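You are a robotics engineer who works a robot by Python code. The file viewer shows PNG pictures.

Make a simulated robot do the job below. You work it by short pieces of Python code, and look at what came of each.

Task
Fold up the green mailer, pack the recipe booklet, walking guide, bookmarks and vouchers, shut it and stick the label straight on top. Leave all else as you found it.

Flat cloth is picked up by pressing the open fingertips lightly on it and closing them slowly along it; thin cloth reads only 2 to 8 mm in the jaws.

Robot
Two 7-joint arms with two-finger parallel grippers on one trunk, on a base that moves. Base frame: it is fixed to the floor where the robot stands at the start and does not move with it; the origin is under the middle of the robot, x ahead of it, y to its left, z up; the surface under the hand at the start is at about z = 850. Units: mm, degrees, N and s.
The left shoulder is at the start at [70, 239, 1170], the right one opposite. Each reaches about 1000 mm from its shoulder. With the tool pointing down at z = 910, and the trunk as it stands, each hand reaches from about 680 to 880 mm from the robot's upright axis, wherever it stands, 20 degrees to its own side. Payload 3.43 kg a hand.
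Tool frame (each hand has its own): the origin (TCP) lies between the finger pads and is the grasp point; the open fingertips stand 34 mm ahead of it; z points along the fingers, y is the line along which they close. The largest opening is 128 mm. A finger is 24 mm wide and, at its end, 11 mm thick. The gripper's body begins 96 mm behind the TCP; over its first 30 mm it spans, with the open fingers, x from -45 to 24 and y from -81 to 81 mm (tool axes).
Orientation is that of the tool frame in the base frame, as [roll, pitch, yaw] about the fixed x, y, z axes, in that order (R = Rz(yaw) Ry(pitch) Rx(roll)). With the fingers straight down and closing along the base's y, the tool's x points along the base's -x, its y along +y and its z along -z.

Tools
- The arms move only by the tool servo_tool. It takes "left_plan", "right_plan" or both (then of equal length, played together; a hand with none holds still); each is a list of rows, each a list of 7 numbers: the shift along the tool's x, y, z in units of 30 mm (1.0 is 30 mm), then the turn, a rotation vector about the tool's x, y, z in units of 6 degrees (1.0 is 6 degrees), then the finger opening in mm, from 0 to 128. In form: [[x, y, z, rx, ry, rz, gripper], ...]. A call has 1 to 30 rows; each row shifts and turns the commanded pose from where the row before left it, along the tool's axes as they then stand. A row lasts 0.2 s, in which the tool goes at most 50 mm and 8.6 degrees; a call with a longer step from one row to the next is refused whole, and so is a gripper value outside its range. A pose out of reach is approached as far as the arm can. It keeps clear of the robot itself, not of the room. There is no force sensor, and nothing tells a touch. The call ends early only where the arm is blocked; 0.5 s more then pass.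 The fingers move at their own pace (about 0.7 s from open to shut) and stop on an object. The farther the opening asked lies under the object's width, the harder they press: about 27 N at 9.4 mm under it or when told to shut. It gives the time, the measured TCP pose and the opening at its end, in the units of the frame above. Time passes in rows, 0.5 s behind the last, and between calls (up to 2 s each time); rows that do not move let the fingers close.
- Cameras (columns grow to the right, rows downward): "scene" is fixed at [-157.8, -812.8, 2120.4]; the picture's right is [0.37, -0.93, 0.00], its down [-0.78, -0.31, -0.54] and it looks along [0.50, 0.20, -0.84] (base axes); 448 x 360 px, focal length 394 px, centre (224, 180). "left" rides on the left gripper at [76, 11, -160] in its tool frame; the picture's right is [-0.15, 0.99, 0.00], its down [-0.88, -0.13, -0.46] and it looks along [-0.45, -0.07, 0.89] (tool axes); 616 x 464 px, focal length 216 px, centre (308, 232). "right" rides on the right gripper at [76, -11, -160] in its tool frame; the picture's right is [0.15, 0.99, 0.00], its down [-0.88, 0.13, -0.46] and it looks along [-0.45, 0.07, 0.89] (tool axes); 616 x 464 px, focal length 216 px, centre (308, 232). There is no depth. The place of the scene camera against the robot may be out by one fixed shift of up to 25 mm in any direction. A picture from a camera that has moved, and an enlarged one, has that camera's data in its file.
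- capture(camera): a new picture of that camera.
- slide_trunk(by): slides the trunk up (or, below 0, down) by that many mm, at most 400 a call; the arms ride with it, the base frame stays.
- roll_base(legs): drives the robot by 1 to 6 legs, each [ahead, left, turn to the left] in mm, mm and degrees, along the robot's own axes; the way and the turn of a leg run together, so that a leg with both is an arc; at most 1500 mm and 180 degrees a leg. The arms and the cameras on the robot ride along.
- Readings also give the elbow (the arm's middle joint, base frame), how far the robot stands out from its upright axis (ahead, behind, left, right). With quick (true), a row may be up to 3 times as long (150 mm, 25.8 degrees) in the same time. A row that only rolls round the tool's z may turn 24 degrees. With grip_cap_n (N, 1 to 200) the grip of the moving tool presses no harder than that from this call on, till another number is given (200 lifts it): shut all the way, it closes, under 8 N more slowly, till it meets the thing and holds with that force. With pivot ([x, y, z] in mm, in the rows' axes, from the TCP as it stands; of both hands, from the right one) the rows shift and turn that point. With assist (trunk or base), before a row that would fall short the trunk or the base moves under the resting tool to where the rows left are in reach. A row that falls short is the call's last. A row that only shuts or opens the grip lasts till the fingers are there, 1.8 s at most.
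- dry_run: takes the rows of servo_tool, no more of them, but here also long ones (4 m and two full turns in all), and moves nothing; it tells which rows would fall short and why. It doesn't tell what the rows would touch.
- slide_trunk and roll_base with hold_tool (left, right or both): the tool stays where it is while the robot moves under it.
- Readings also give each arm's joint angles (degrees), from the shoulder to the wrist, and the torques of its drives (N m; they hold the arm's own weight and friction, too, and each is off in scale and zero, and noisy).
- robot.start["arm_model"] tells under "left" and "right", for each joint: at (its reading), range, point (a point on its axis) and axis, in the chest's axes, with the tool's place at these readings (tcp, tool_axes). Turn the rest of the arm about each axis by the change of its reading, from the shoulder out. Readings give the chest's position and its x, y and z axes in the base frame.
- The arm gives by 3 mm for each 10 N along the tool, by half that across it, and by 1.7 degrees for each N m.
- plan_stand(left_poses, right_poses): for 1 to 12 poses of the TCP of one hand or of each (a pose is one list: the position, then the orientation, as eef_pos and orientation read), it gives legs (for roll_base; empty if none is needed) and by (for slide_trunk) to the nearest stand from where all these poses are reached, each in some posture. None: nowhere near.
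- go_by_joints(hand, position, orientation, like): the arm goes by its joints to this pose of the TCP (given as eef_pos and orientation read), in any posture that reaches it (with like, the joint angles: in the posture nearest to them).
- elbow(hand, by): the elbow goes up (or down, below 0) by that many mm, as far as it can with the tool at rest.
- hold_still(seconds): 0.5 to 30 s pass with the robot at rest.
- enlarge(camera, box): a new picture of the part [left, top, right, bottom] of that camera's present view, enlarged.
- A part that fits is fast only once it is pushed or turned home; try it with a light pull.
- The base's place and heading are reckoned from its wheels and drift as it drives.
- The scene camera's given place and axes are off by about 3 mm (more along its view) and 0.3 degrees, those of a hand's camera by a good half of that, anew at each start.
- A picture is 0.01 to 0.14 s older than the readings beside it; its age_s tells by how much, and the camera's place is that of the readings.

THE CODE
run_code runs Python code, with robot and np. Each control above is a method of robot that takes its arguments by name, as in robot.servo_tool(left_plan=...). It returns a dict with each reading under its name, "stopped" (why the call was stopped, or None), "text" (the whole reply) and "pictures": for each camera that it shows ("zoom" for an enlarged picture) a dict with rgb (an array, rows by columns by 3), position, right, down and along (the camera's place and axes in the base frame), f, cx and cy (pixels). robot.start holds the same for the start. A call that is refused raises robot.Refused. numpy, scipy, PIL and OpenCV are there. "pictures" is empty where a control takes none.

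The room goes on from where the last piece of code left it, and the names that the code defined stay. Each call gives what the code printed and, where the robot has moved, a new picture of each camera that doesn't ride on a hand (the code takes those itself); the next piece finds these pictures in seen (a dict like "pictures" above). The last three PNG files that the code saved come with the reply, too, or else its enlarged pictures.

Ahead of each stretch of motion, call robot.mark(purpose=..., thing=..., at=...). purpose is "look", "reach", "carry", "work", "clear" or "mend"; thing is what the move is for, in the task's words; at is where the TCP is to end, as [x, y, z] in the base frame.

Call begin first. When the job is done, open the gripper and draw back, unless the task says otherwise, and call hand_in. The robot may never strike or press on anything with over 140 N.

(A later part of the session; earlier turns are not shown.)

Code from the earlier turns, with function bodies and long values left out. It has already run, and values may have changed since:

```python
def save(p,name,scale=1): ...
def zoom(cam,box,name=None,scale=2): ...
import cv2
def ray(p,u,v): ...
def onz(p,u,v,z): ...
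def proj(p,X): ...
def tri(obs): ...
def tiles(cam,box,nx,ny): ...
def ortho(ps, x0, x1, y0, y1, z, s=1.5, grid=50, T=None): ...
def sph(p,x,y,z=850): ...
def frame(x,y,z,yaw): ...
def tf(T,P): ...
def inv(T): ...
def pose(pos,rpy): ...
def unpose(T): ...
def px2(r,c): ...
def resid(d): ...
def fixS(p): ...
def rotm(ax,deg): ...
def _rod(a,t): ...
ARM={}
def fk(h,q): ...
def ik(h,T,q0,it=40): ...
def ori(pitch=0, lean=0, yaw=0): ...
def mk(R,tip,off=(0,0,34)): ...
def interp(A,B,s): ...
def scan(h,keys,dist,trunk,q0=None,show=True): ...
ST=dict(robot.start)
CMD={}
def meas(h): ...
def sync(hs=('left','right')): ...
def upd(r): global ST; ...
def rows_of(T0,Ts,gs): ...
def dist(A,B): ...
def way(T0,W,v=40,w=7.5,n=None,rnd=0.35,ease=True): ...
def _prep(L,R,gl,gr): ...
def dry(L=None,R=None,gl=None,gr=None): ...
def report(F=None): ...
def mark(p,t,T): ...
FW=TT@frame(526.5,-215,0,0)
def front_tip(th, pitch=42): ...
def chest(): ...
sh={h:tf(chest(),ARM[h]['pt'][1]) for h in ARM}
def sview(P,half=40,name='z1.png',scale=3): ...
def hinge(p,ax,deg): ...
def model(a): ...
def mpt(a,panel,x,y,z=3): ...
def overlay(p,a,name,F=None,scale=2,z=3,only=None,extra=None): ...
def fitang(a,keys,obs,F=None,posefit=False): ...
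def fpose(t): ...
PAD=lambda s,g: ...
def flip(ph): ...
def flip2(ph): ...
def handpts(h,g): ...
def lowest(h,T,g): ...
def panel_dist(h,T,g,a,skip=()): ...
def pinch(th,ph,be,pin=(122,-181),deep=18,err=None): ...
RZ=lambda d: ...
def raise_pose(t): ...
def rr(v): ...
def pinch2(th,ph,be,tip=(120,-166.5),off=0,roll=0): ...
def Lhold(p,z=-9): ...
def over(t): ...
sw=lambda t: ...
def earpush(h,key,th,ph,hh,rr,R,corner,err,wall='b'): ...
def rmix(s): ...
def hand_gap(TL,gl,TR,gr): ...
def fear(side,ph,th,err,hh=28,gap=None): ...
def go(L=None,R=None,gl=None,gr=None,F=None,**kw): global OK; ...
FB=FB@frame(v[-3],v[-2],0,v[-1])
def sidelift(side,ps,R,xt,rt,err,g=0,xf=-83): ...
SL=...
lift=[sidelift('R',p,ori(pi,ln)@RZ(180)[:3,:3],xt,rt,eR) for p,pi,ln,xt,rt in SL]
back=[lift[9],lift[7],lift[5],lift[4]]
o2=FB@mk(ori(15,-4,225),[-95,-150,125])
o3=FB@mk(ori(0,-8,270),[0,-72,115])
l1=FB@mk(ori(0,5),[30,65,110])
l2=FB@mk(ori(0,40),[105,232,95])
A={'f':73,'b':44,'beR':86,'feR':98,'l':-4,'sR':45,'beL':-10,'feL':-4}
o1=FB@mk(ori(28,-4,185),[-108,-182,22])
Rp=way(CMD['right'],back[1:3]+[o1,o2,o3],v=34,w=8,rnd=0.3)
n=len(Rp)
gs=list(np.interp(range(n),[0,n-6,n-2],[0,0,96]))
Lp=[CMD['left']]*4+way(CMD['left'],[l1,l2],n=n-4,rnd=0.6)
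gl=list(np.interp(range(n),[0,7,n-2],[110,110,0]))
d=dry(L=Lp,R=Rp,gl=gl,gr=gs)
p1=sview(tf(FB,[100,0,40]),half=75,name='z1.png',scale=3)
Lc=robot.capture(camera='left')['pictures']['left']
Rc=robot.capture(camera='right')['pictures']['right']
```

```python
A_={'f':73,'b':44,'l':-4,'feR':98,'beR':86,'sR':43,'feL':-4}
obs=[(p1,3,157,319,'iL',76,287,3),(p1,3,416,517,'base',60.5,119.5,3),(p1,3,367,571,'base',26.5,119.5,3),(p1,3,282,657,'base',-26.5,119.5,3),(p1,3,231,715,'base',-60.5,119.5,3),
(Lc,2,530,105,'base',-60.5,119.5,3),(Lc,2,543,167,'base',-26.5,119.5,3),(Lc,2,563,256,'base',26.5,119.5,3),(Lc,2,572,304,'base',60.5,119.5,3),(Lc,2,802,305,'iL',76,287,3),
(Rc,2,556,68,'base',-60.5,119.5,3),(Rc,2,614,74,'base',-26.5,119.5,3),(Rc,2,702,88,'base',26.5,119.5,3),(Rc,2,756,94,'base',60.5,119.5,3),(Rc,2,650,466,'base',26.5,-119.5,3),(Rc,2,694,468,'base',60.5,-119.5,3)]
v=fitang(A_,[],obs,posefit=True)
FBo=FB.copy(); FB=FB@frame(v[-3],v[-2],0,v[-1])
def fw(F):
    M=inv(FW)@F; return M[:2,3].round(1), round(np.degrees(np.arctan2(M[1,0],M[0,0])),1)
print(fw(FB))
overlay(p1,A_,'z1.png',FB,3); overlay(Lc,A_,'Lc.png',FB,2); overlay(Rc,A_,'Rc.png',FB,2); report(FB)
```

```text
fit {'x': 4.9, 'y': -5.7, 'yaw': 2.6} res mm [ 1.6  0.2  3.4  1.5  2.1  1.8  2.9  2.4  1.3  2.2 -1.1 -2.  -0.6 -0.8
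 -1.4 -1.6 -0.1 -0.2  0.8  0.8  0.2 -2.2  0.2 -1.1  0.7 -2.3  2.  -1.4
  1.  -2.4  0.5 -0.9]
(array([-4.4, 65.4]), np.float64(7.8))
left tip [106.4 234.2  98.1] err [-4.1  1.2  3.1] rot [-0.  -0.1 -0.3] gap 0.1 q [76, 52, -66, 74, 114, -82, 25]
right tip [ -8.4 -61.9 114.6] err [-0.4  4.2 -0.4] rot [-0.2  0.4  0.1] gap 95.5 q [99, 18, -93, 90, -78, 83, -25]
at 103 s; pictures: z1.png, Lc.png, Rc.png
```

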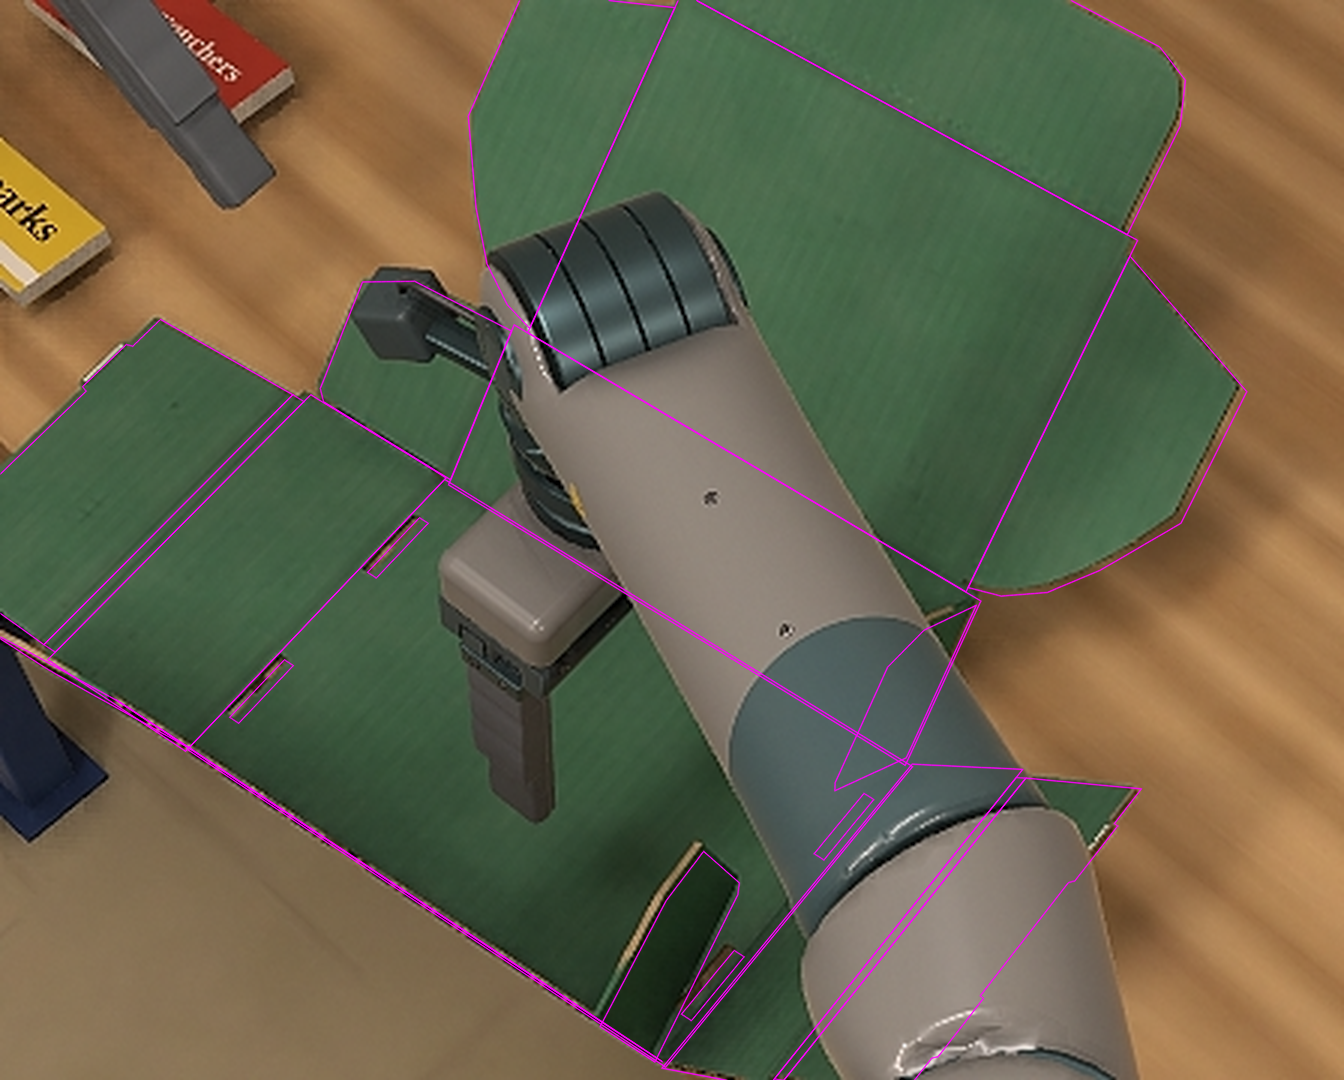

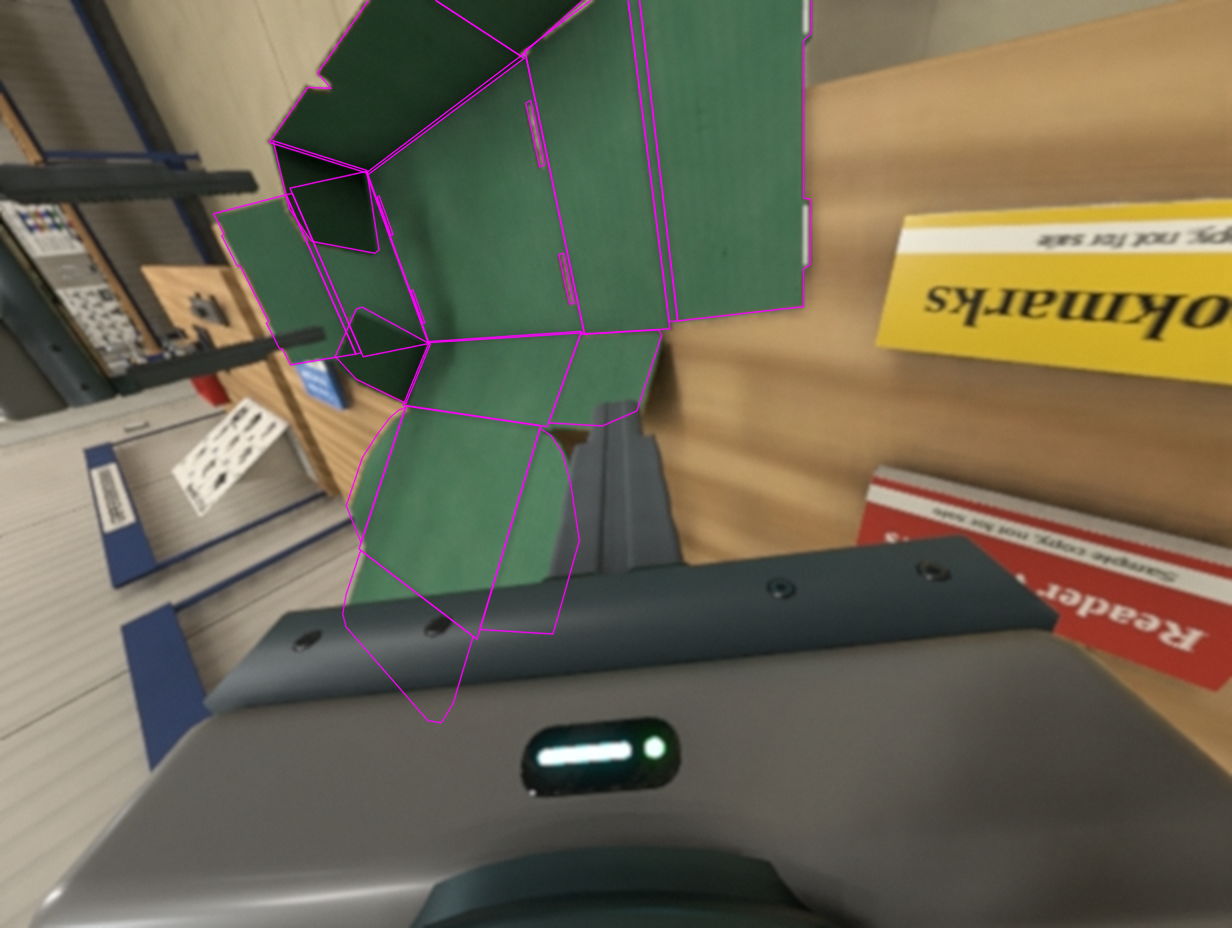

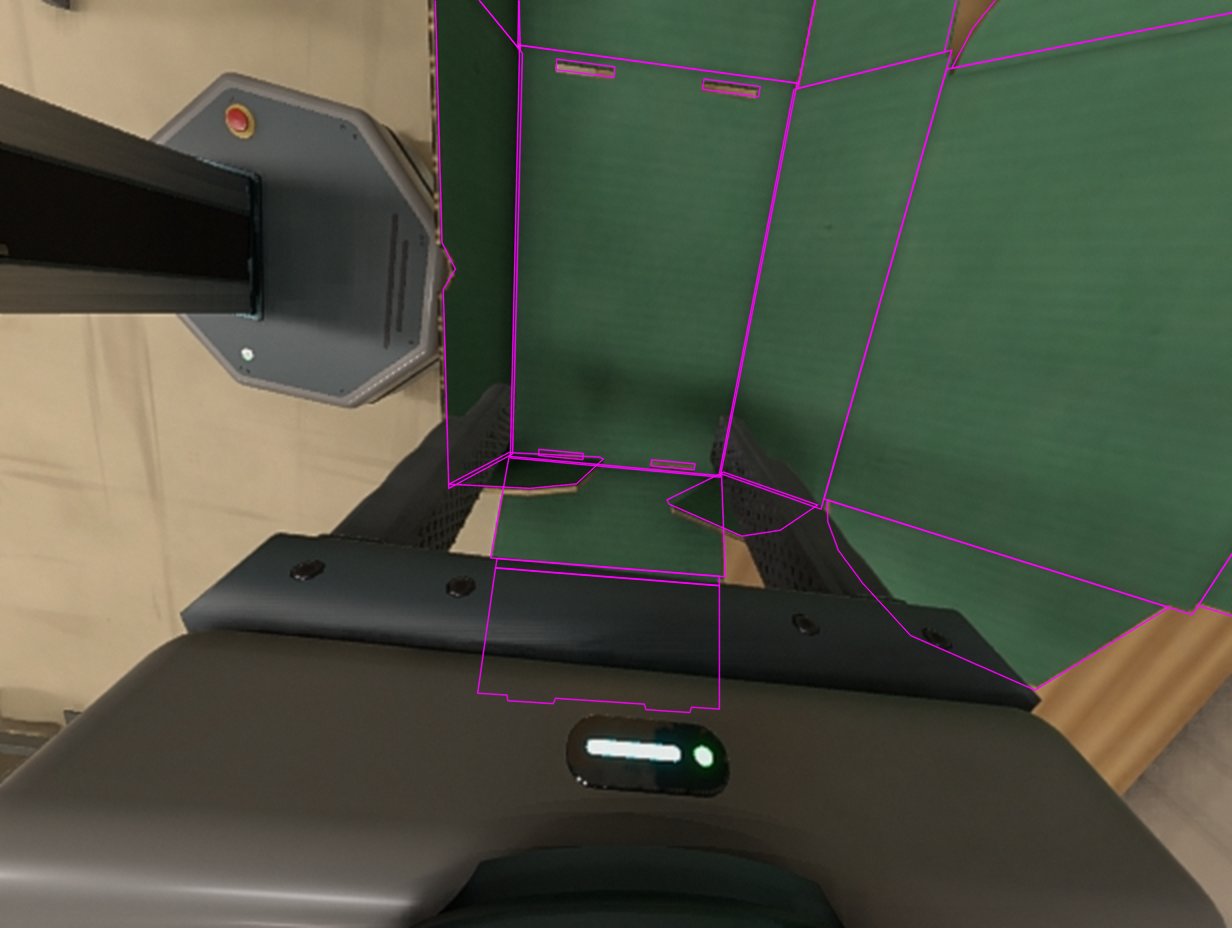

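```python
def fingerpts(g=0,which=(-1,1),zmin=-70):
    return np.array([(x,s*(g/2+t),z) for x in(-12,0,12) for s in which for z in np.arange(34,zmin,-1.) for t in (0,(9+min(2,(34-z)/12) if z>-8 else 17))])
def touch(a,key,R,px,py,g=0,which=(-1,1),ref=(0,0,34),face=-1):
    "pose (box frame) with the tool point ref over (px,py) of the panel and the fingers touching its outer (face=-1) or inner face"
    E,poly=model(a)[key]; c=np.array(poly,np.float32)
    T=mk(R,tf(E,[px,py,0]),ref); Q=tf(inv(E)@T,fingerpts(g,which))
    m=np.array([cv2.pointPolygonTest(c,(float(q[0]),float(q[1])),False)>=0 for q in Q])
    if face<0: off=-Q[m,2].max()
    else: off=3-Q[m,2].min()
    T[:3,3]+=E[:3,2]*off; k=np.argmax(-face*Q[m,2])
    return T,Q[m][k][:2]
def sh_(T,d): T=T.copy(); T[:3,3]+=d; return T
eL=np.array([-3.,1,2.5])
BP=[]
for ph,pit,le,hh,rr in [(-12,0,54,50,66),(0,0,54,48,65),(15,0,52,45,62),(32,2,48,42,58),(50,5,44,40,55),(70,9,39,38,54),(92,14,34,36,54),(115,20,29,35,54),(138,26,25,35,55),(156,30,23,35,56),(169,32,22,35,56)]:
    a={**A_,'beL':ph}; T,c=touch(a,'beL',ori(pit,le),82+hh,123+rr)
    BP.append(FB@sh_(T,-eL)); print(ph,tf(T,[0,0,34]).round(0),'contact h,r',(c-[82,123]).round(0),lowest('left',FB@T,0),panel_dist('left',FB@T,0,a,skip=('beL',)))
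HR=FB@mk(ori(0,-10,270),[0,-68,-6]); HRa=FB@mk(ori(0,-10,270),[0,-69,12])
print([hand_gap(T,0,HR,100) for T in BP], panel_dist('right',HRa,100,A_))
pre=BP[0]@frame(0,0,-32,0); print(tf(inv(FB)@pre,[0,0,34]))
Lw=way(CMD['left'],[sh_(pre,FB[:3,:3]@[4,0,12]),BP[0]],v=30,n=7); Rw=way(CMD['right'],[HRa],v=35,n=5)+way(HRa,[HR],n=2)
Lw2=way(BP[0],BP[1:],v=16,w=4,rnd=0)
dry(Lw+Lw2,Rw,0,100)
```

```text
-12 [148. 181.   5.] contact h,r [59. 76.] {'fing': -3, 'body': 24, 'cam': 88, 'wrist': 89} {}
0 [134. 188.  17.] contact h,r [54. 76.] {'fing': 9, 'body': 36, 'cam': 100, 'wrist': 101} {}
15 [118. 188.  29.] contact h,r [51. 77.] {'fing': 22, 'body': 54, 'cam': 119, 'wrist': 122} {}
32 [101. 182.  42.] contact h,r [47. 77.] {'fing': 35, 'body': 76, 'cam': 141, 'wrist': 149} {}
50 [ 88. 170.  53.] contact h,r [35. 60.] {'fing': 46, 'body': 96, 'cam': 158, 'wrist': 173} {}
70 [ 77. 154.  61.] contact h,r [32. 62.] {'fing': 54, 'body': 114, 'cam': 172, 'wrist': 197} {}
92 [ 70. 131.  66.] contact h,r [29. 64.] {'fing': 58, 'body': 126, 'cam': 178, 'wrist': 213} {}
115 [ 71. 107.  63.] contact h,r [49. 55.] {'fing': 55, 'body': 129, 'cam': 171, 'wrist': 215} {}
138 [78. 86. 56.] contact h,r [49. 59.] {'fing': 47, 'body': 123, 'cam': 154, 'wrist': 205} {}
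156 [88. 74. 45.] contact h,r [49. 61.] {'fing': 36, 'body': 110, 'cam': 134, 'wrist': 189} {}
169 [97. 69. 37.] contact h,r [44. 44.] {'fing': 27, 'body': 101, 'cam': 121, 'wrist': 177} {'fing-b': 10}
[245, 248, 246, 238, 210, 177, 138, 99, 68, 58, 53] {'fing-base': 8}
[151.46859575 206.0299225   20.95670924]
DRY 23 every row is in reach
at 103 s; pictures: scene
```

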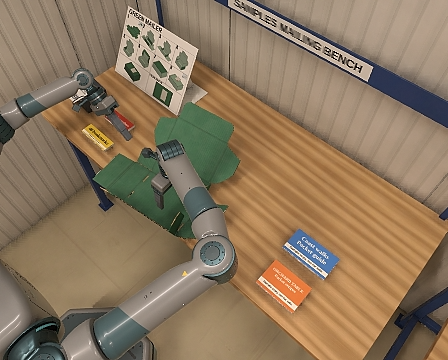

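```python
BP[0]=sh_(BP[1],FB[:3,:3]@[9,0,-1])
pre=BP[0]@frame(0,0,-30,0)
Lw=way(CMD['left'],[sh_(pre,FB[:3,:3]@[3,0,10]),BP[0]],v=30,n=7); Rw=way(CMD['right'],[HRa],v=35,n=5)+way(HRa,[HR],n=2)
print([panel_dist('left',T,0,A_) for T in Lw])
mark('reach','green mailer (left back ear)',BP[0])
r=go(Lw,Rw,0,100)
Lc=robot.capture(camera='left')['pictures']['left']; overlay(Lc,A_,'Lc.png',FB,2)
```

```text
[{}, {}, {}, {}, {'fing-beL': 11}, {'fing-beL': 11}, {'fing-beL': 12}]
left tip [143.9 187.6  15. ] err [-2.3  0.7  1.9] rot [-0.2  0.1  0.2] gap 0.1 q [64, 45, -60, 60, 122, -74, 11]
right tip [ -1.6 -64.5   4.8] err [-1.6  4.  10.9] rot [-0.8  0.1 -0.2] gap 99.2 q [90, 19, -97, 88, -85, 75, -29]
at 105 s; pictures: scene, Lc.png
```

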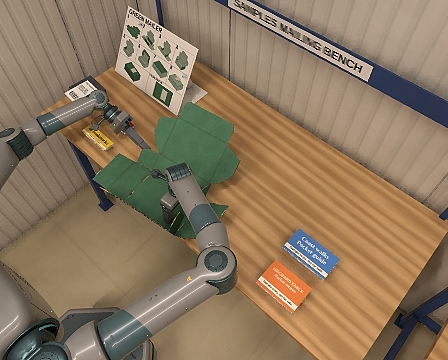

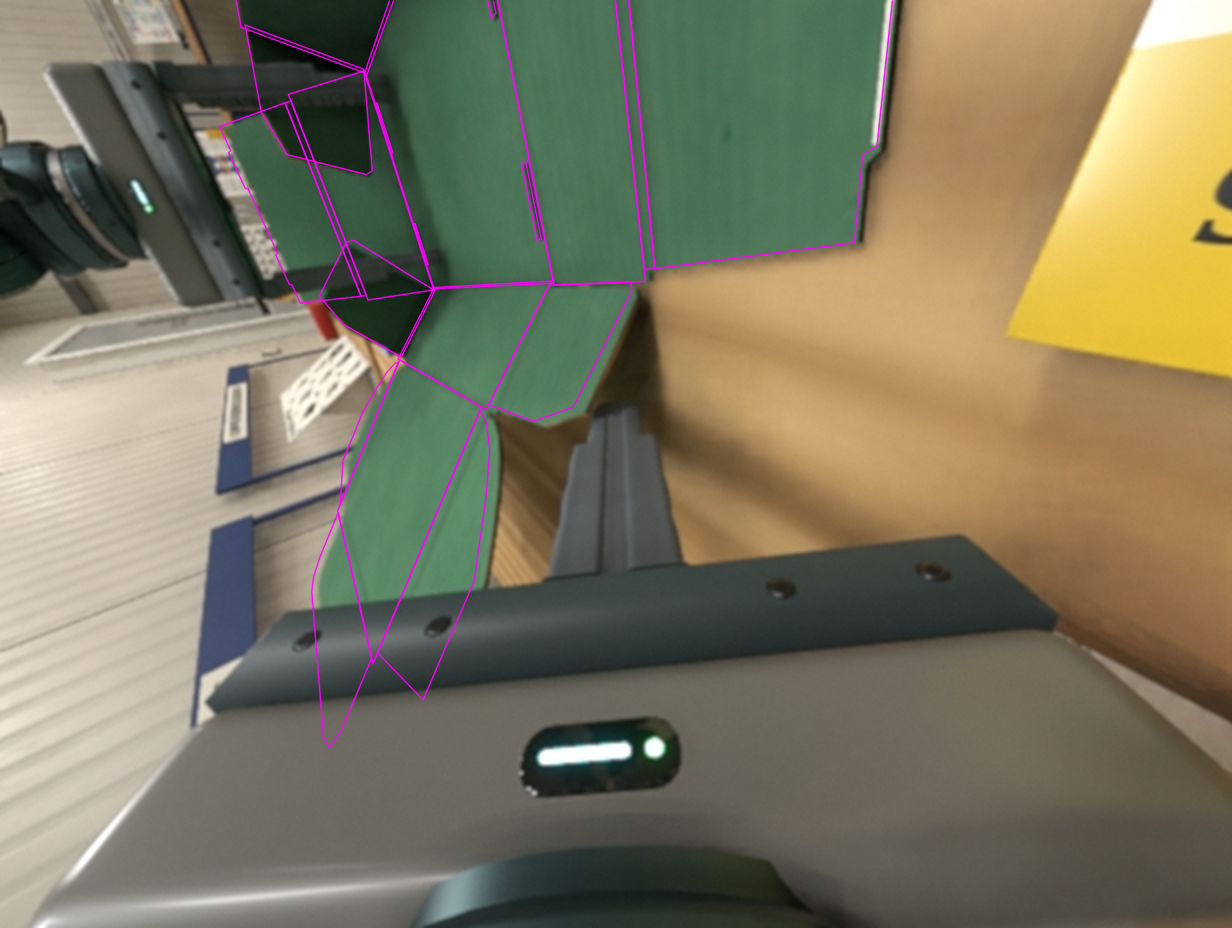

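```python
Lw2=way(BP[0],BP[1:],v=16,w=4,rnd=0)
mark('work','green mailer (fold left back ear in)',BP[-1])
r=go(Lw2,None,0,None)
Lc=robot.capture(camera='left')['pictures']['left']; Rc=robot.capture(camera='right')['pictures']['right']
a={**A_,'beL':168}
overlay(Lc,a,'Lc.png',FB,2); overlay(Rc,a,'Rc.png',FB,2)
```

```text
left tip [100.5  68.7  35.6] err [0.9 0.9 1.3] rot [-0.2  0.1 -0.1] gap 0.1 q [74, 43, -79, 112, 52, -67, 86]
right tip [ -1.5 -64.4   4.8] err [-1.5  4.  10.9] rot [-0.7  0.1 -0.2] gap 99.2 q [90, 19, -97, 88, -85, 75, -29]
at 110 s; pictures: scene, Lc.png, Rc.png
```

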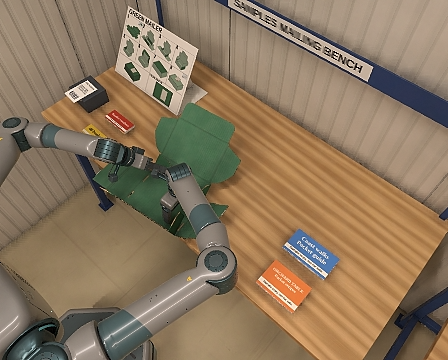

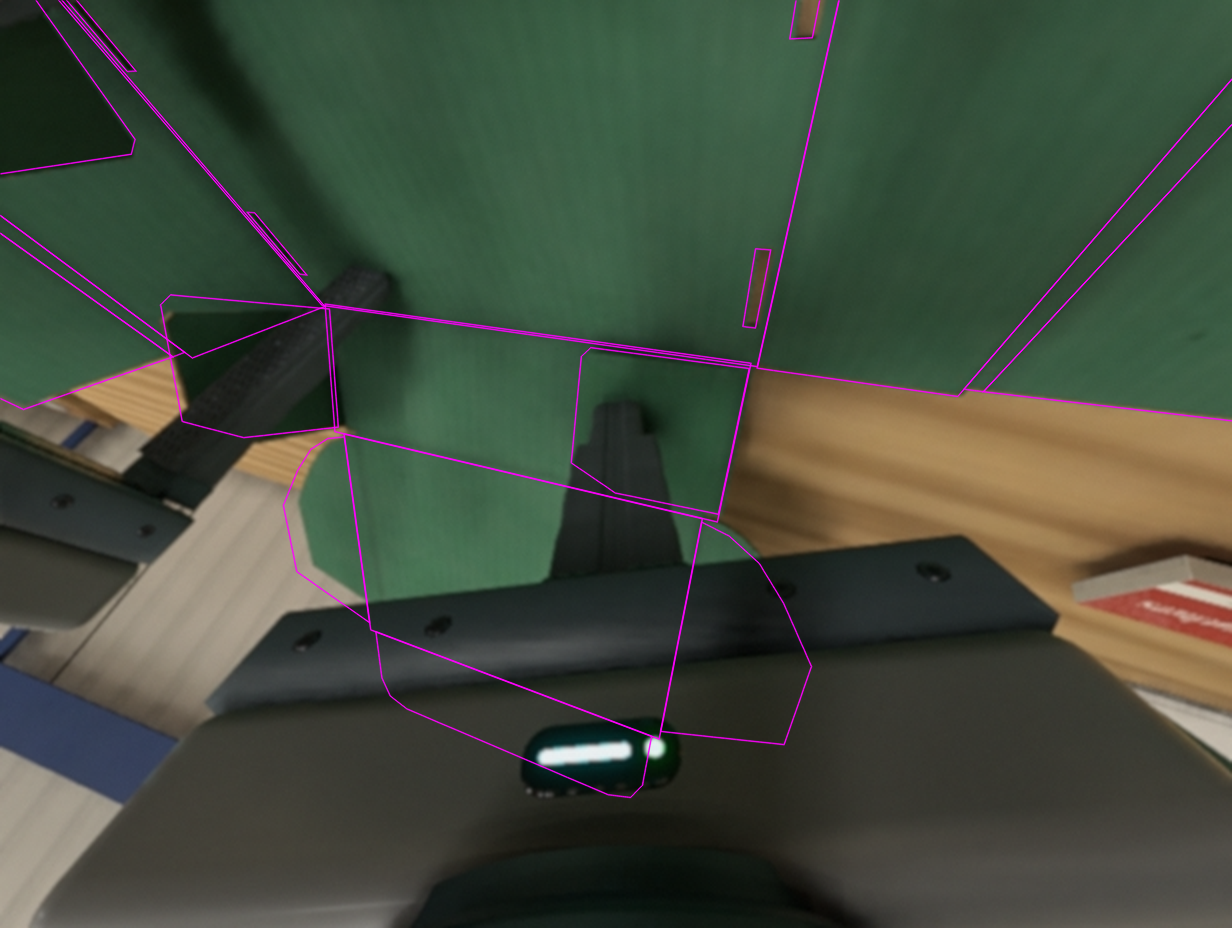

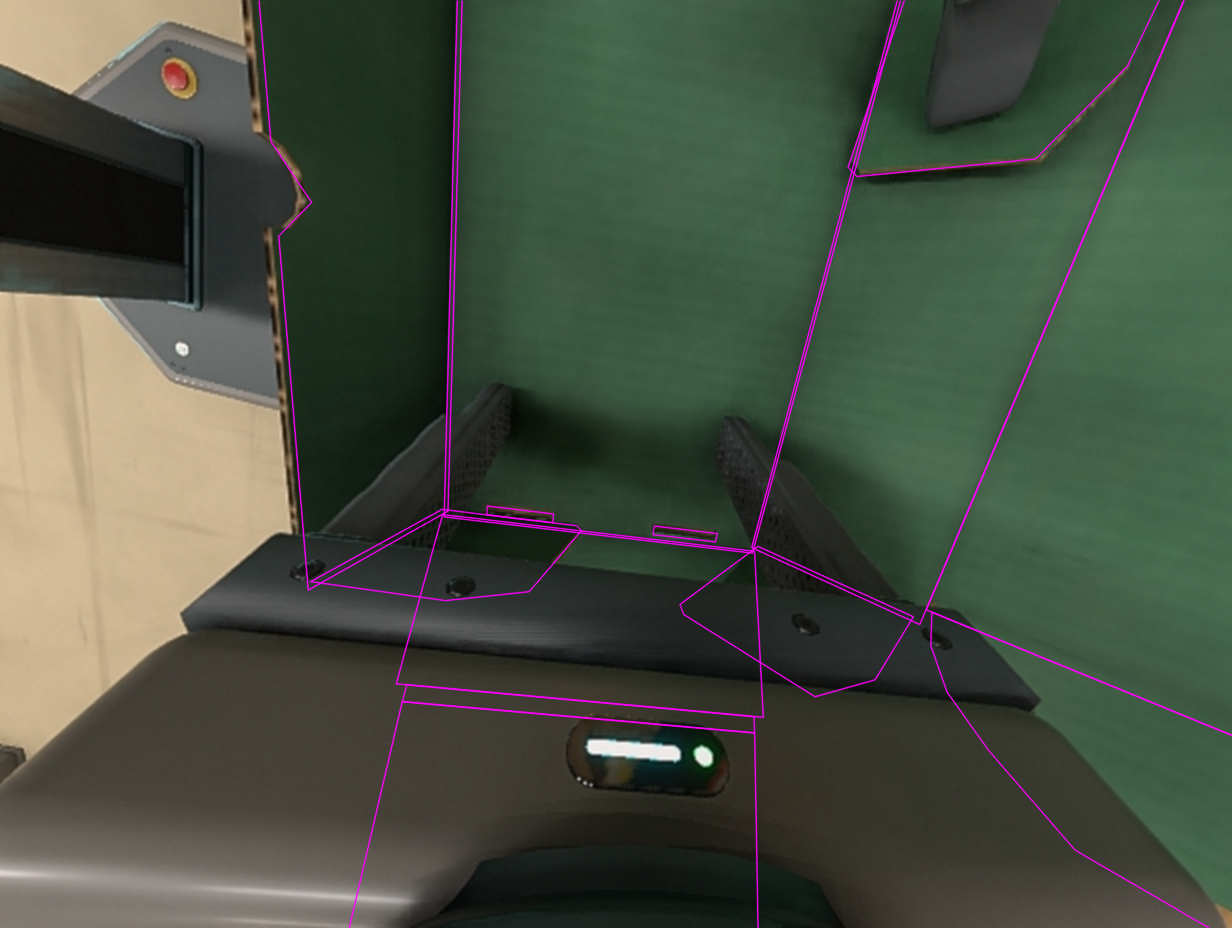

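```python
def fear2(ph,th,err,hh=28,gap=None):
    T,g=fear('L',ph,th,err,hh,gap); tip=tf(T,[0,0,34]); return mk(FB[:3,:3]@ori(90-th,0,90),tip),g
A_.update(f=71.5,b=38,beL=88)
eL=np.array([0.,1,1.5])
n_=np.array([-np.sin(np.radians(40)),0,np.cos(np.radians(40))])
more=sh_(BP[-1],FB[:3,:3]@(-4*n_))
F0,g0=fear2(-9,71.5,eL)
print(tf(inv(FB)@F0,[0,0,34]))
up0=F0@frame(0,0,-62,0)
o1=FB@mk(ori(14,28,8),[66,160,76]); o2=FB@mk(ori(16,10,55),[-40,192,122])
Lw=[more]+way(more,[BP[9],BP[8],BP[7],BP[6]],v=28,w=7,rnd=0,ease=False)
n1=len(Lw)
Lw+=way(BP[6],[o1,o2,up0,F0],v=40,w=8)
gl=[0]*(n1+2)+list(np.interp(range(len(Lw)-n1-2),[0,6],[10,64]))
for T,g in zip(Lw[n1:],gl[n1:]): print(tf(inv(FB)@T,[0,0,34]).round(0),round(g),panel_dist('left',T,g,A_),hand_gap(T,g,HR,100))
phs=[-9,0,20,45,70,90,96,112,130,150,165,178]
FE=[fear2(p,71.5,eL) for p in phs]
print([hand_gap(T,g,HR,100) for T,g in FE])
dry(Lw+[T for T,g in FE],None,0,None)
```

```text
[-141.67174909  191.05127206    9.55989667]
[ 70. 144.  69.] 0 {'fing-beL': 9} 145
[ 59. 162.  79.] 0 {} 153
[ 42. 167.  87.] 10 {} 153
[ 25. 173.  94.] 19 {} 155
[  7. 178. 102.] 28 {} 158
[-11. 183. 109.] 37 {} 159
[-30. 188. 113.] 46 {} 161
[-53. 191. 113.] 55 {} 164
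[-78. 192. 105.] 64 {} 168
[-105.  191.   93.] 64 {} 173
[-133.  191.   81.] 64 {} 182
[-156.  191.   60.] 64 {'fing-feL': 10} 192
[-146.  191.   24.] 64 {'fing-feL': 7} 184
[-142.  191.   10.] 64 {'fing-feL': 1} 180
[180, 172, 155, 131, 110, 99, 97, 94, 82, 71, 67, 66]
DRY 31 left hand would fall short: row 16, 17, 18, 19, 20, 24, 25, 26, 27, 28, 29, 30 (row 16: joint 4, 7 at its end (1 is at the shoulder); short by 35.0 mm and 8.0 degrees; another posture of the arm reaches the last pose; with assist the robot looks for a place from which the rows are in reach)
at 110 s; pictures: scene
```

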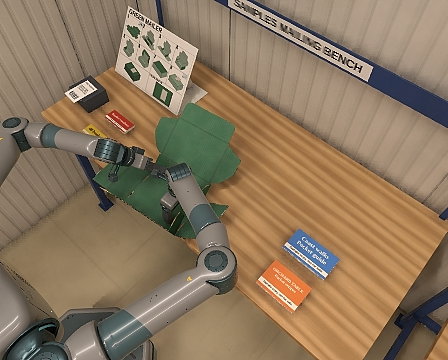

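```python
print(ARM['left']['rng'].T, ARM['right']['rng'].T)
def qs(h,Ts,q=None):
    q=ST[h+'_joint angles'] if q is None else q; out=[]
    for T in Ts:
        q,e,m,_=ik(h,inv(chest(ST))@T,q); out.append((np.round(q).astype(int).tolist(),round(float(e))))
    return out
try:
    for yaw in (90,-90):
        W=way(CMD['left'],[FB@mk(ori(14,28,0),[66,160,76]),FB@mk(ori(10,10,yaw*.6),[-40,192,122]),FB@mk(ori(8,0,yaw),[-145,191,20]),FB@mk(ori(18.5,0,yaw),[-80,136,25]),FB@mk(ori(18.5,0,yaw),[-91,81,28]),FB@mk(ori(0,0,yaw),[-50,122,120]),FB@mk(ori(-6,0,yaw),[50,122,85]),FB@mk(ori(0,0,yaw),[0,122,73])],v=60,w=15,rnd=0)
        for T,o in list(zip(W,qs('left',W)))[::2]: print(yaw,tf(inv(FB)@T,[0,0,34]).round(0),o)
except Exception as e: print(e)
```

```text
[[ -66.  -23. -147.    2. -164. -115. -172.]
 [ 170.  147.  147.  144.  164.  115.  172.]] [[ -66.  -23. -147.    2. -164. -115. -172.]
 [ 170.  147.  147.  144.  164.  115.  172.]]
chest() takes 0 positional arguments but 1 was given
at 110 s; pictures: none, as the robot has not moved
```

```python
def qs(h,Ts,q=None):
    q=ST[h+'_joint angles'] if q is None else q; out=[]
    for T in Ts:
        q,e,m,_=ik(h,inv(chest())@T,q); out.append((np.round(q).astype(int).tolist(),round(float(e))))
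    return out
for yaw in (90,-90):
    W=way(CMD['left'],[FB@mk(ori(14,28,0),[66,160,76]),FB@mk(ori(10,10,yaw*.6),[-40,192,122]),FB@mk(ori(8,0,yaw),[-145,191,20]),FB@mk(ori(18.5,0,yaw),[-80,136,25]),FB@mk(ori(18.5,0,yaw),[-91,81,28]),FB@mk(ori(0,0,yaw),[-50,122,120]),FB@mk(ori(-6,0,yaw),[50,122,85]),FB@mk(ori(0,0,yaw),[0,122,73])],v=60,w=15,rnd=0)
    for T,o in list(zip(W,qs('left',W)))[::2]: print(yaw,tf(inv(FB)@T,[0,0,34]).round(0),o)
```

```text
90 [90. 95. 46.] ([76, 47, -78, 110, 62, -65, 79], 0)
90 [ 46. 166.  85.] ([80, 56, -75, 109, 85, -70, 75], 0)
90 [-13. 184. 110.] ([91, 56, -82, 118, 87, -80, 113], 0)
90 [-87. 192.  76.] ([95, 55, -91, 130, 85, -84, 154], 0)
90 [-114.  165.   22.] ([59, 42, -57, 136, 67, -113, 172], 27)
90 [-84.  88.  43.] ([63, 30, -58, 128, 63, -115, 172], 44)
90 [-29. 122. 113.] ([108, 37, -104, 105, 104, -83, 164], 0)
90 [ 22. 122.  78.] ([105, 33, -108, 94, 104, -81, 155], 0)
-90 [90. 95. 46.] ([76, 47, -78, 110, 62, -65, 79], 0)
-90 [ 49. 165.  83.] ([80, 55, -76, 107, 89, -70, 53], 0)
-90 [ -3. 180. 105.] ([89, 56, -82, 114, 91, -78, 33], 0)
-90 [-59. 192. 103.] ([98, 56, -91, 124, 90, -82, 17], 0)
-90 [-137.  191.   28.] ([94, 52, -99, 137, 80, -84, 6], 0)
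-90 [-85. 113.  26.] ([95, 39, -102, 132, 69, -85, 13], 0)
-90 [-61. 110.  94.] ([104, 38, -100, 117, 94, -84, -4], 0)
-90 [ 26. 122.  93.] ([102, 33, -101, 91, 104, -88, -26], 0)
-90 [  0. 122.  73.] ([100, 36, -100, 101, 97, -84, -18], 0)
at 110 s; pictures: none, as the robot has not moved
```

```python
def fear3(ph,th,pit,err,hh=28):
    T,g=fear('L',ph,th,err,hh); P=tf(T,[0,g/2,34]); T2=mk(FB[:3,:3]@ori(pit,0,-90),P,(0,g/2,34))
    o=FB[:3,:3]@[-np.sin(np.radians(th)),0,-np.cos(np.radians(th))]
    return sh_(T2,o*44*np.sin(np.radians(90-th-pit))*max(0,np.cos(np.radians(ph)))),g
pits=[9,9,11,14,17,18.5,18.5,18.5,18.5,18.5,18.5,18.5]
phs=[-10,0,20,45,70,90,96,112,130,150,165,178]
FE=[fear3(p,71.5,pt,eL) for p,pt in zip(phs,pits)]
F0=FE[0][0]
up0=sh_(F0@frame(0,0,-66,0),FB[:3,:3]@[-4,0,0])
o1=FB@mk(ori(14,28,-8),[66,160,76]); o2=FB@mk(ori(10,10,-55),[-50,192,128])
Lw=[more]+way(more,[BP[9],BP[8],BP[7],BP[6]],v=28,w=7,rnd=0,ease=False)
n1=len(Lw)
Lw+=way(BP[6],[o1,o2,up0,F0],v=40,w=8,rnd=0.3)
gl=[0]*(n1+2)+list(np.interp(range(len(Lw)-n1-2),[0,6],[10,64]))
for T,g in zip(Lw[n1:],gl[n1:]): print(tf(inv(FB)@T,[0,0,34]).round(0),round(g),panel_dist('left',T,g,A_),hand_gap(T,g,HR,100))
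print([hand_gap(T,g,HR,100) for T,g in FE])
r=dry(Lw+[T for T,g in FE],None,0,None)
```

```text
[ 70. 141.  68.] 0 {'fing-beL': 7} 144
[ 63. 159.  77.] 0 {} 156
[ 47. 165.  84.] 10 {} 156
[ 31. 169.  91.] 19 {} 154
[ 14. 174.  98.] 28 {} 154
[ -3. 178. 106.] 37 {} 155
[-19. 183. 113.] 46 {} 159
[-36. 187. 119.] 55 {} 163
[-54. 190. 120.] 64 {} 171
[-75. 191. 116.] 64 {} 177
[-98. 191. 107.] 64 {} 183
[-121.  191.   97.] 64 {} 180
[-144.  191.   87.] 64 {} 181
[-161.  191.   64.] 64 {} 184
[-154.  191.   27.] 64 {'fing-feL': 9} 182
[-151.  191.   12.] 64 {'fing-feL': 3} 181
[181, 177, 165, 146, 124, 107, 102, 91, 82, 71, 67, 66]
DRY 33 every row is in reach
at 110 s; pictures: scene
```

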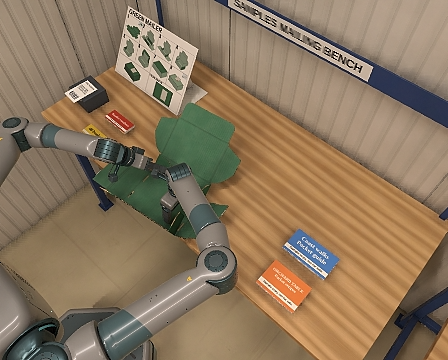

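```python
F0=sh_(FE[0][0],FB[:3,:3]@[-4,0,0])
Lw=[more]+way(more,[BP[9],BP[8],BP[7],BP[6]],v=28,w=7,rnd=0,ease=False)
n1=len(Lw)
Lw+=way(BP[6],[o1,o2,up0,F0],v=40,w=8,rnd=0.3)
gl=[0]*(n1+2)+list(np.interp(range(len(Lw)-n1-2),[0,6],[10,64]))
mark('reach','green mailer (left front ear)',F0)
r=go(Lw,None,gl,None)
Lc=robot.capture(camera='left')['pictures']['left']; overlay(Lc,A_,'Lc.png',FB,2)
p1=sview(tf(FB,[40,80,40]),half=60,name=None); overlay(p1,A_,'z1.png',FB,3)
```

```text
left tip [-154.1  190.1   11.5] err [ 0.4 -0.8 -0.6] rot [ 0.  -0.2  0.1] gap 64.5 q [82, 53, -87, 141, 74, -92, 6]
right tip [ -1.4 -64.4   4.8] err [-1.4  4.  10.9] rot [-0.7  0.1 -0.2] gap 99.2 q [90, 19, -97, 88, -85, 75, -30]
at 114 s; pictures: scene, Lc.png, z1.png
```

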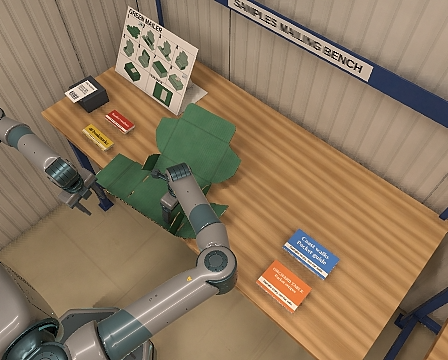

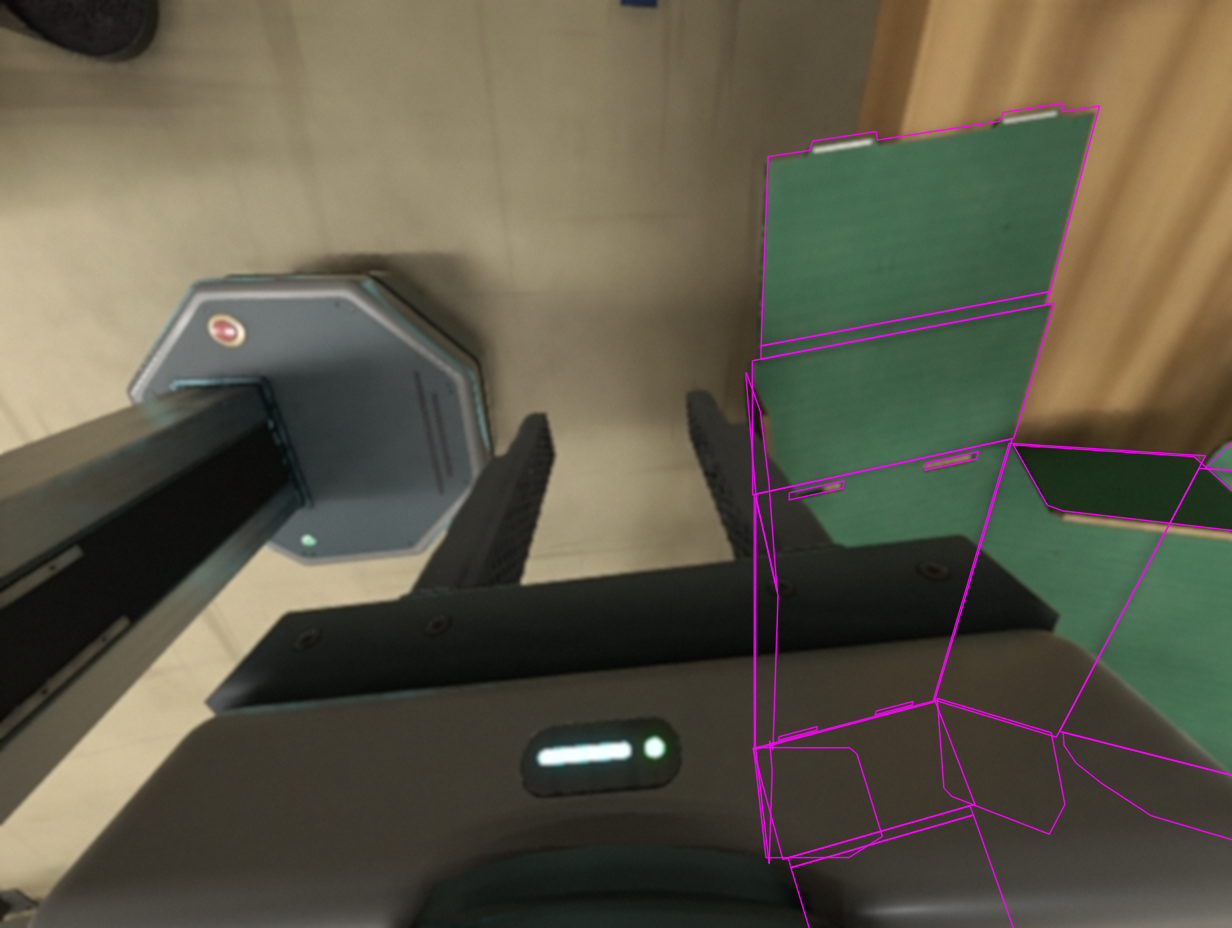

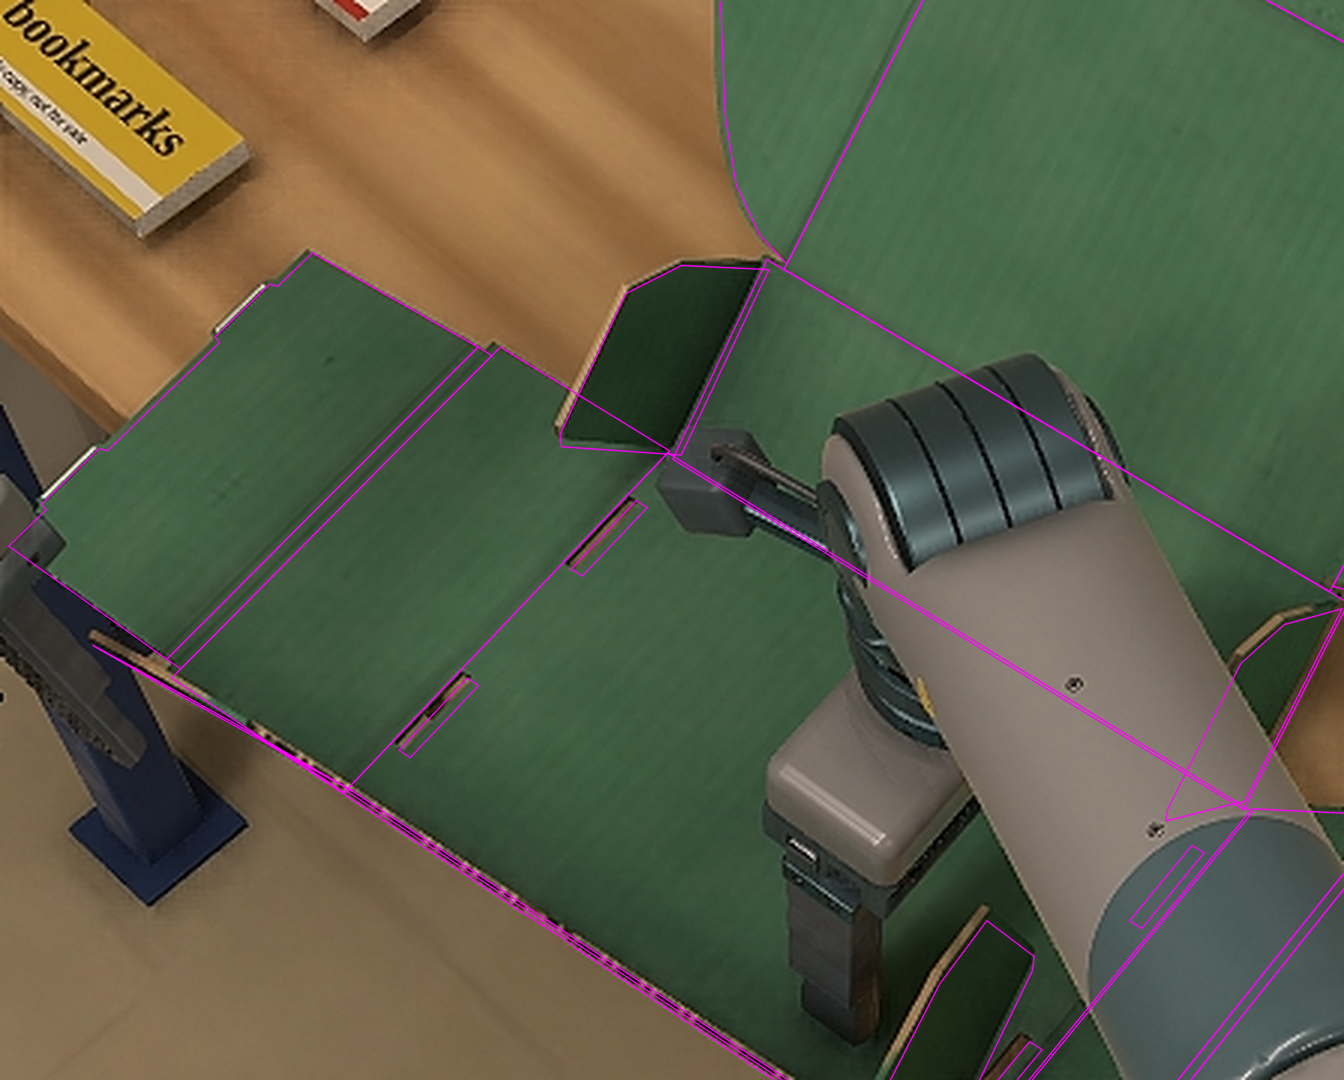

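```python
eL=np.array([0.,0,0.5])
ph2=[0,14,30,47,64,80,93,107,121,135,149,161,171,178]
FE=[fear3(p,72,np.interp(p,phs,pits),eL) for p in ph2]
Lw=[T for T,g in FE]; gs=[g for T,g in FE]
gl=[64]+gs[:-1]+[gs[-1]]; Lw=Lw+[Lw[-1]]
print([round(dist(a,b)[0]) for a,b in zip([CMD['left']]+Lw,Lw)],np.round(gl))
mark('work','green mailer (fold left front ear in)',Lw[-1])
r=go(Lw,None,gl,None)
Lc=robot.capture(camera='left')['pictures']['left']; overlay(Lc,{**A_,'feL':170},'Lc.png',FB,2)
Rc=robot.capture(camera='right')['pictures']['right']; overlay(Rc,{**A_,'feL':170},'Rc.png',FB,2)
```

```text
[15, 14, 17, 18, 17, 16, 13, 12, 12, 11, 10, 7, 5, 3, 0] [64. 64. 64. 64. 64. 64. 64. 64. 61. 56. 48. 37. 24. 13.  5.]
left tip [-87.6  78.3  29.7] err [ 1.8 -1.1  1.6] rot [ 0.  -0.6  0.3] gap 10.1 q [83, 34, -88, 131, 66, -97, 13]
right tip [ -1.4 -64.2   4.9] err [-1.4  4.1 10.9] rot [-0.5  0.  -0.2] gap 99.2 q [90, 19, -97, 88, -85, 75, -30]
at 118 s; pictures: scene, Lc.png, Rc.png
```

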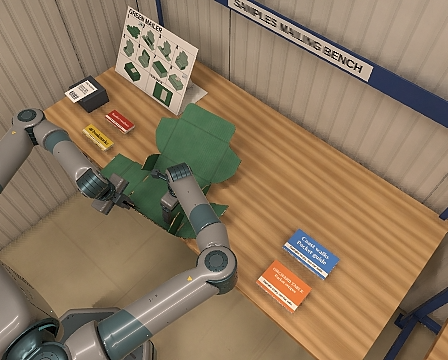

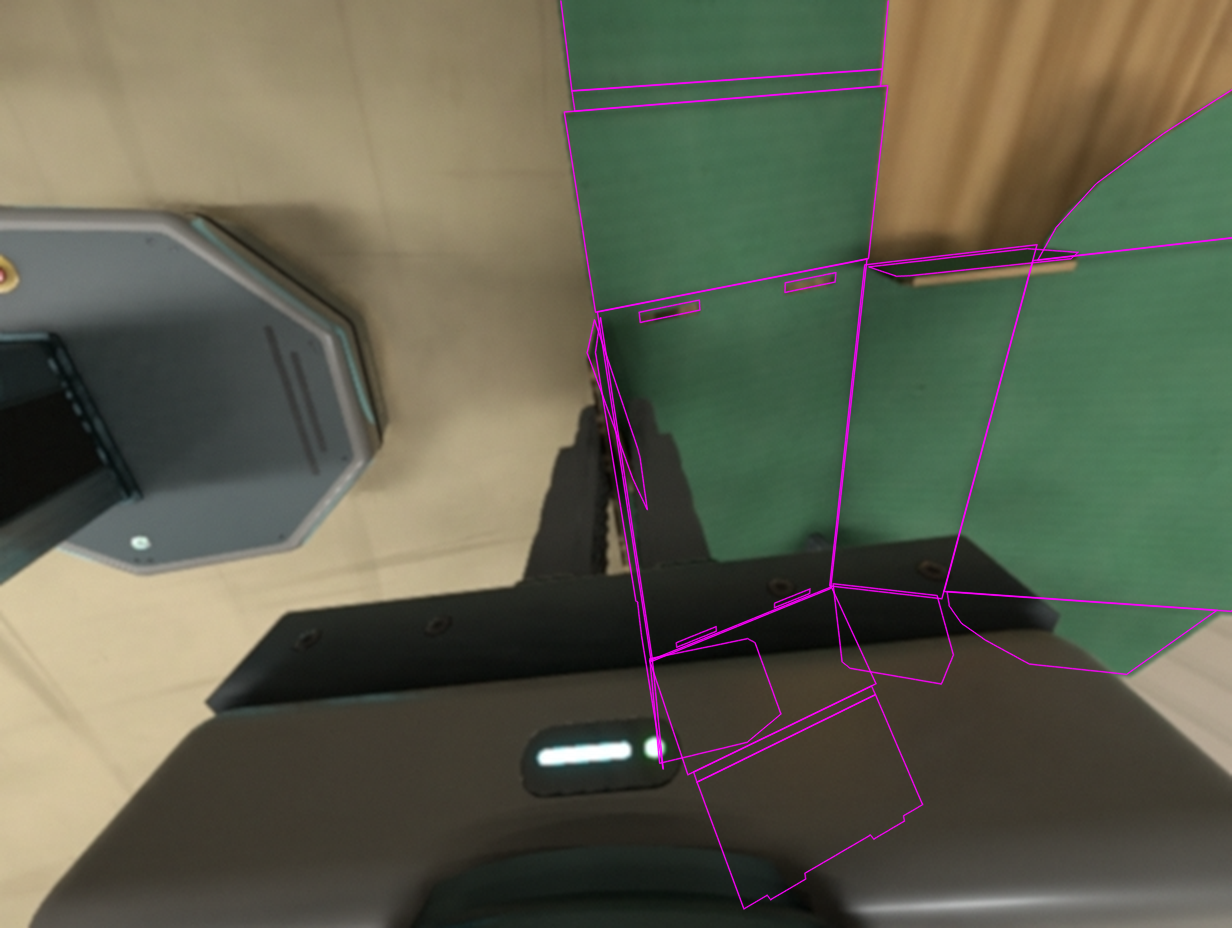

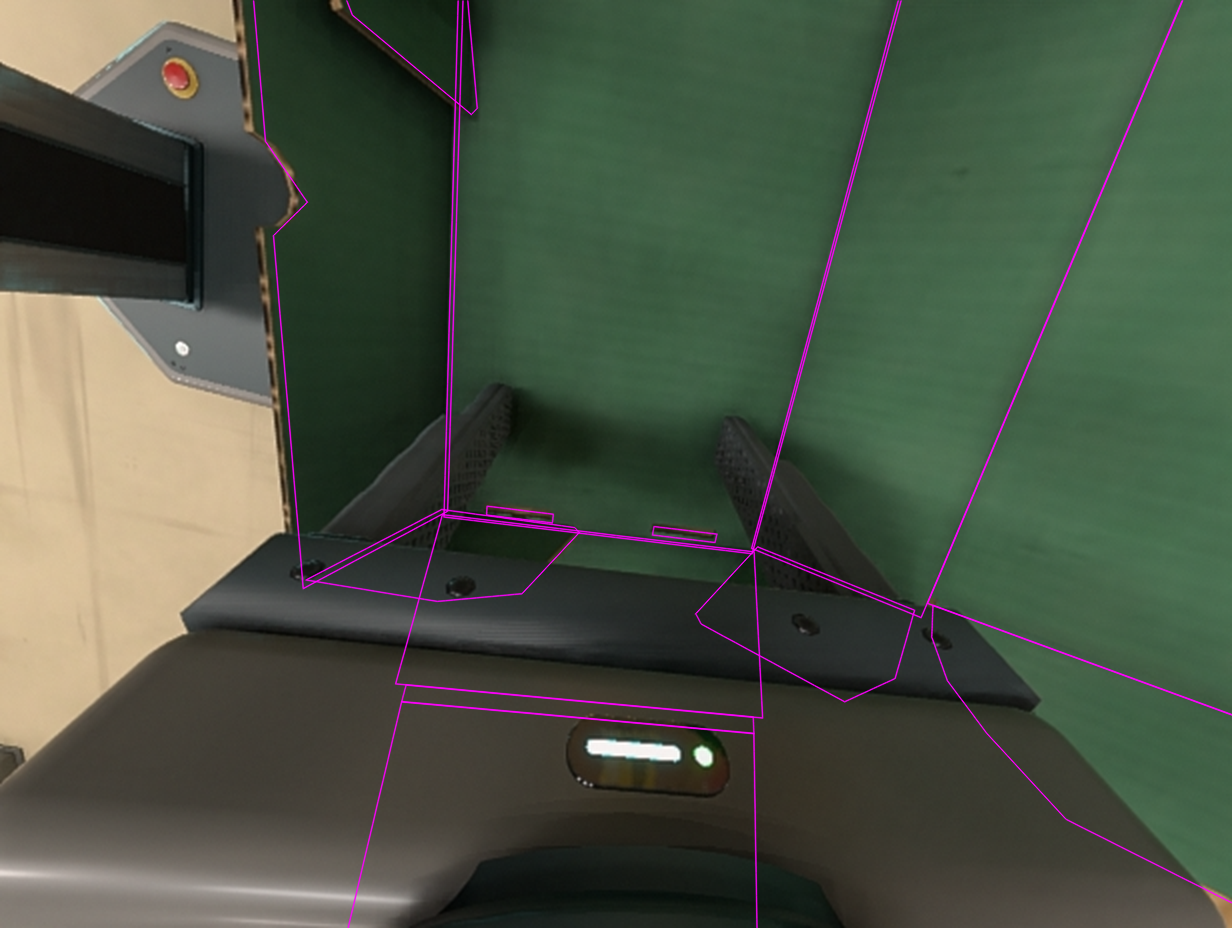

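```python
A_.update(f=69.5,feL=97,beL=90)
def earpt(d,e):
    d=np.radians(d); h=72+3*(1-e/53); return np.array([82-e*np.cos(d)+h*np.sin(d),1.5+e*np.sin(d)+h*np.cos(d)])
def epose(xb,zb,pit,g,y,err,yaw=-90):
    return FB@mk(ori(pit,0,yaw),np.array([xb,y,zb])-err,(0,g/2,34))
eL=np.array([-1.,0,1])
EP0=epose(121,83,-6,128,121,eL)
rev=[fear3(p,70,18.5,eL) for p in (165,148,128,108,92)]
Lw=[T for T,g in rev]; gl=[g for T,g in rev]
u1=Lw[-1]@frame(0,0,-70,0); u1=sh_(u1,FB[:3,:3]@[12,2,8])
u2=FB@mk(ori(8,0,-90),[-45,130,126]); u3=epose(122,114,-4,128,121,eL)
L2=way(Lw[-1],[u1,u2,u3,EP0],v=38,w=7,rnd=0.3)
g2=list(np.interp(range(len(L2)),[2,7],[64,128]))
for T,g in zip(L2,g2): print(tf(inv(FB)@T,[0,0,34]).round(0),round(g),panel_dist('left',T,g,A_),hand_gap(T,g,HR,100))
r=dry(Lw+L2,None,0,None)
```

```text
[-79. 135.  51.] 64 {'fing-f': 11, 'fing-feL': 7} 105
[-84. 136.  84.] 64 {'fing-f': 5, 'fing-feL': 6} 110
[-76. 135. 112.] 64 {} 107
[-51. 131. 123.] 77 {} 94
[-21. 128. 124.] 90 {} 90
[  9. 125. 121.] 102 {} 87
[ 40. 123. 119.] 115 {} 85
[ 59. 121. 102.] 128 {} 86
[ 58. 121.  89.] 128 {} 84
DRY 14 every row is in reach
at 118 s; pictures: scene
```

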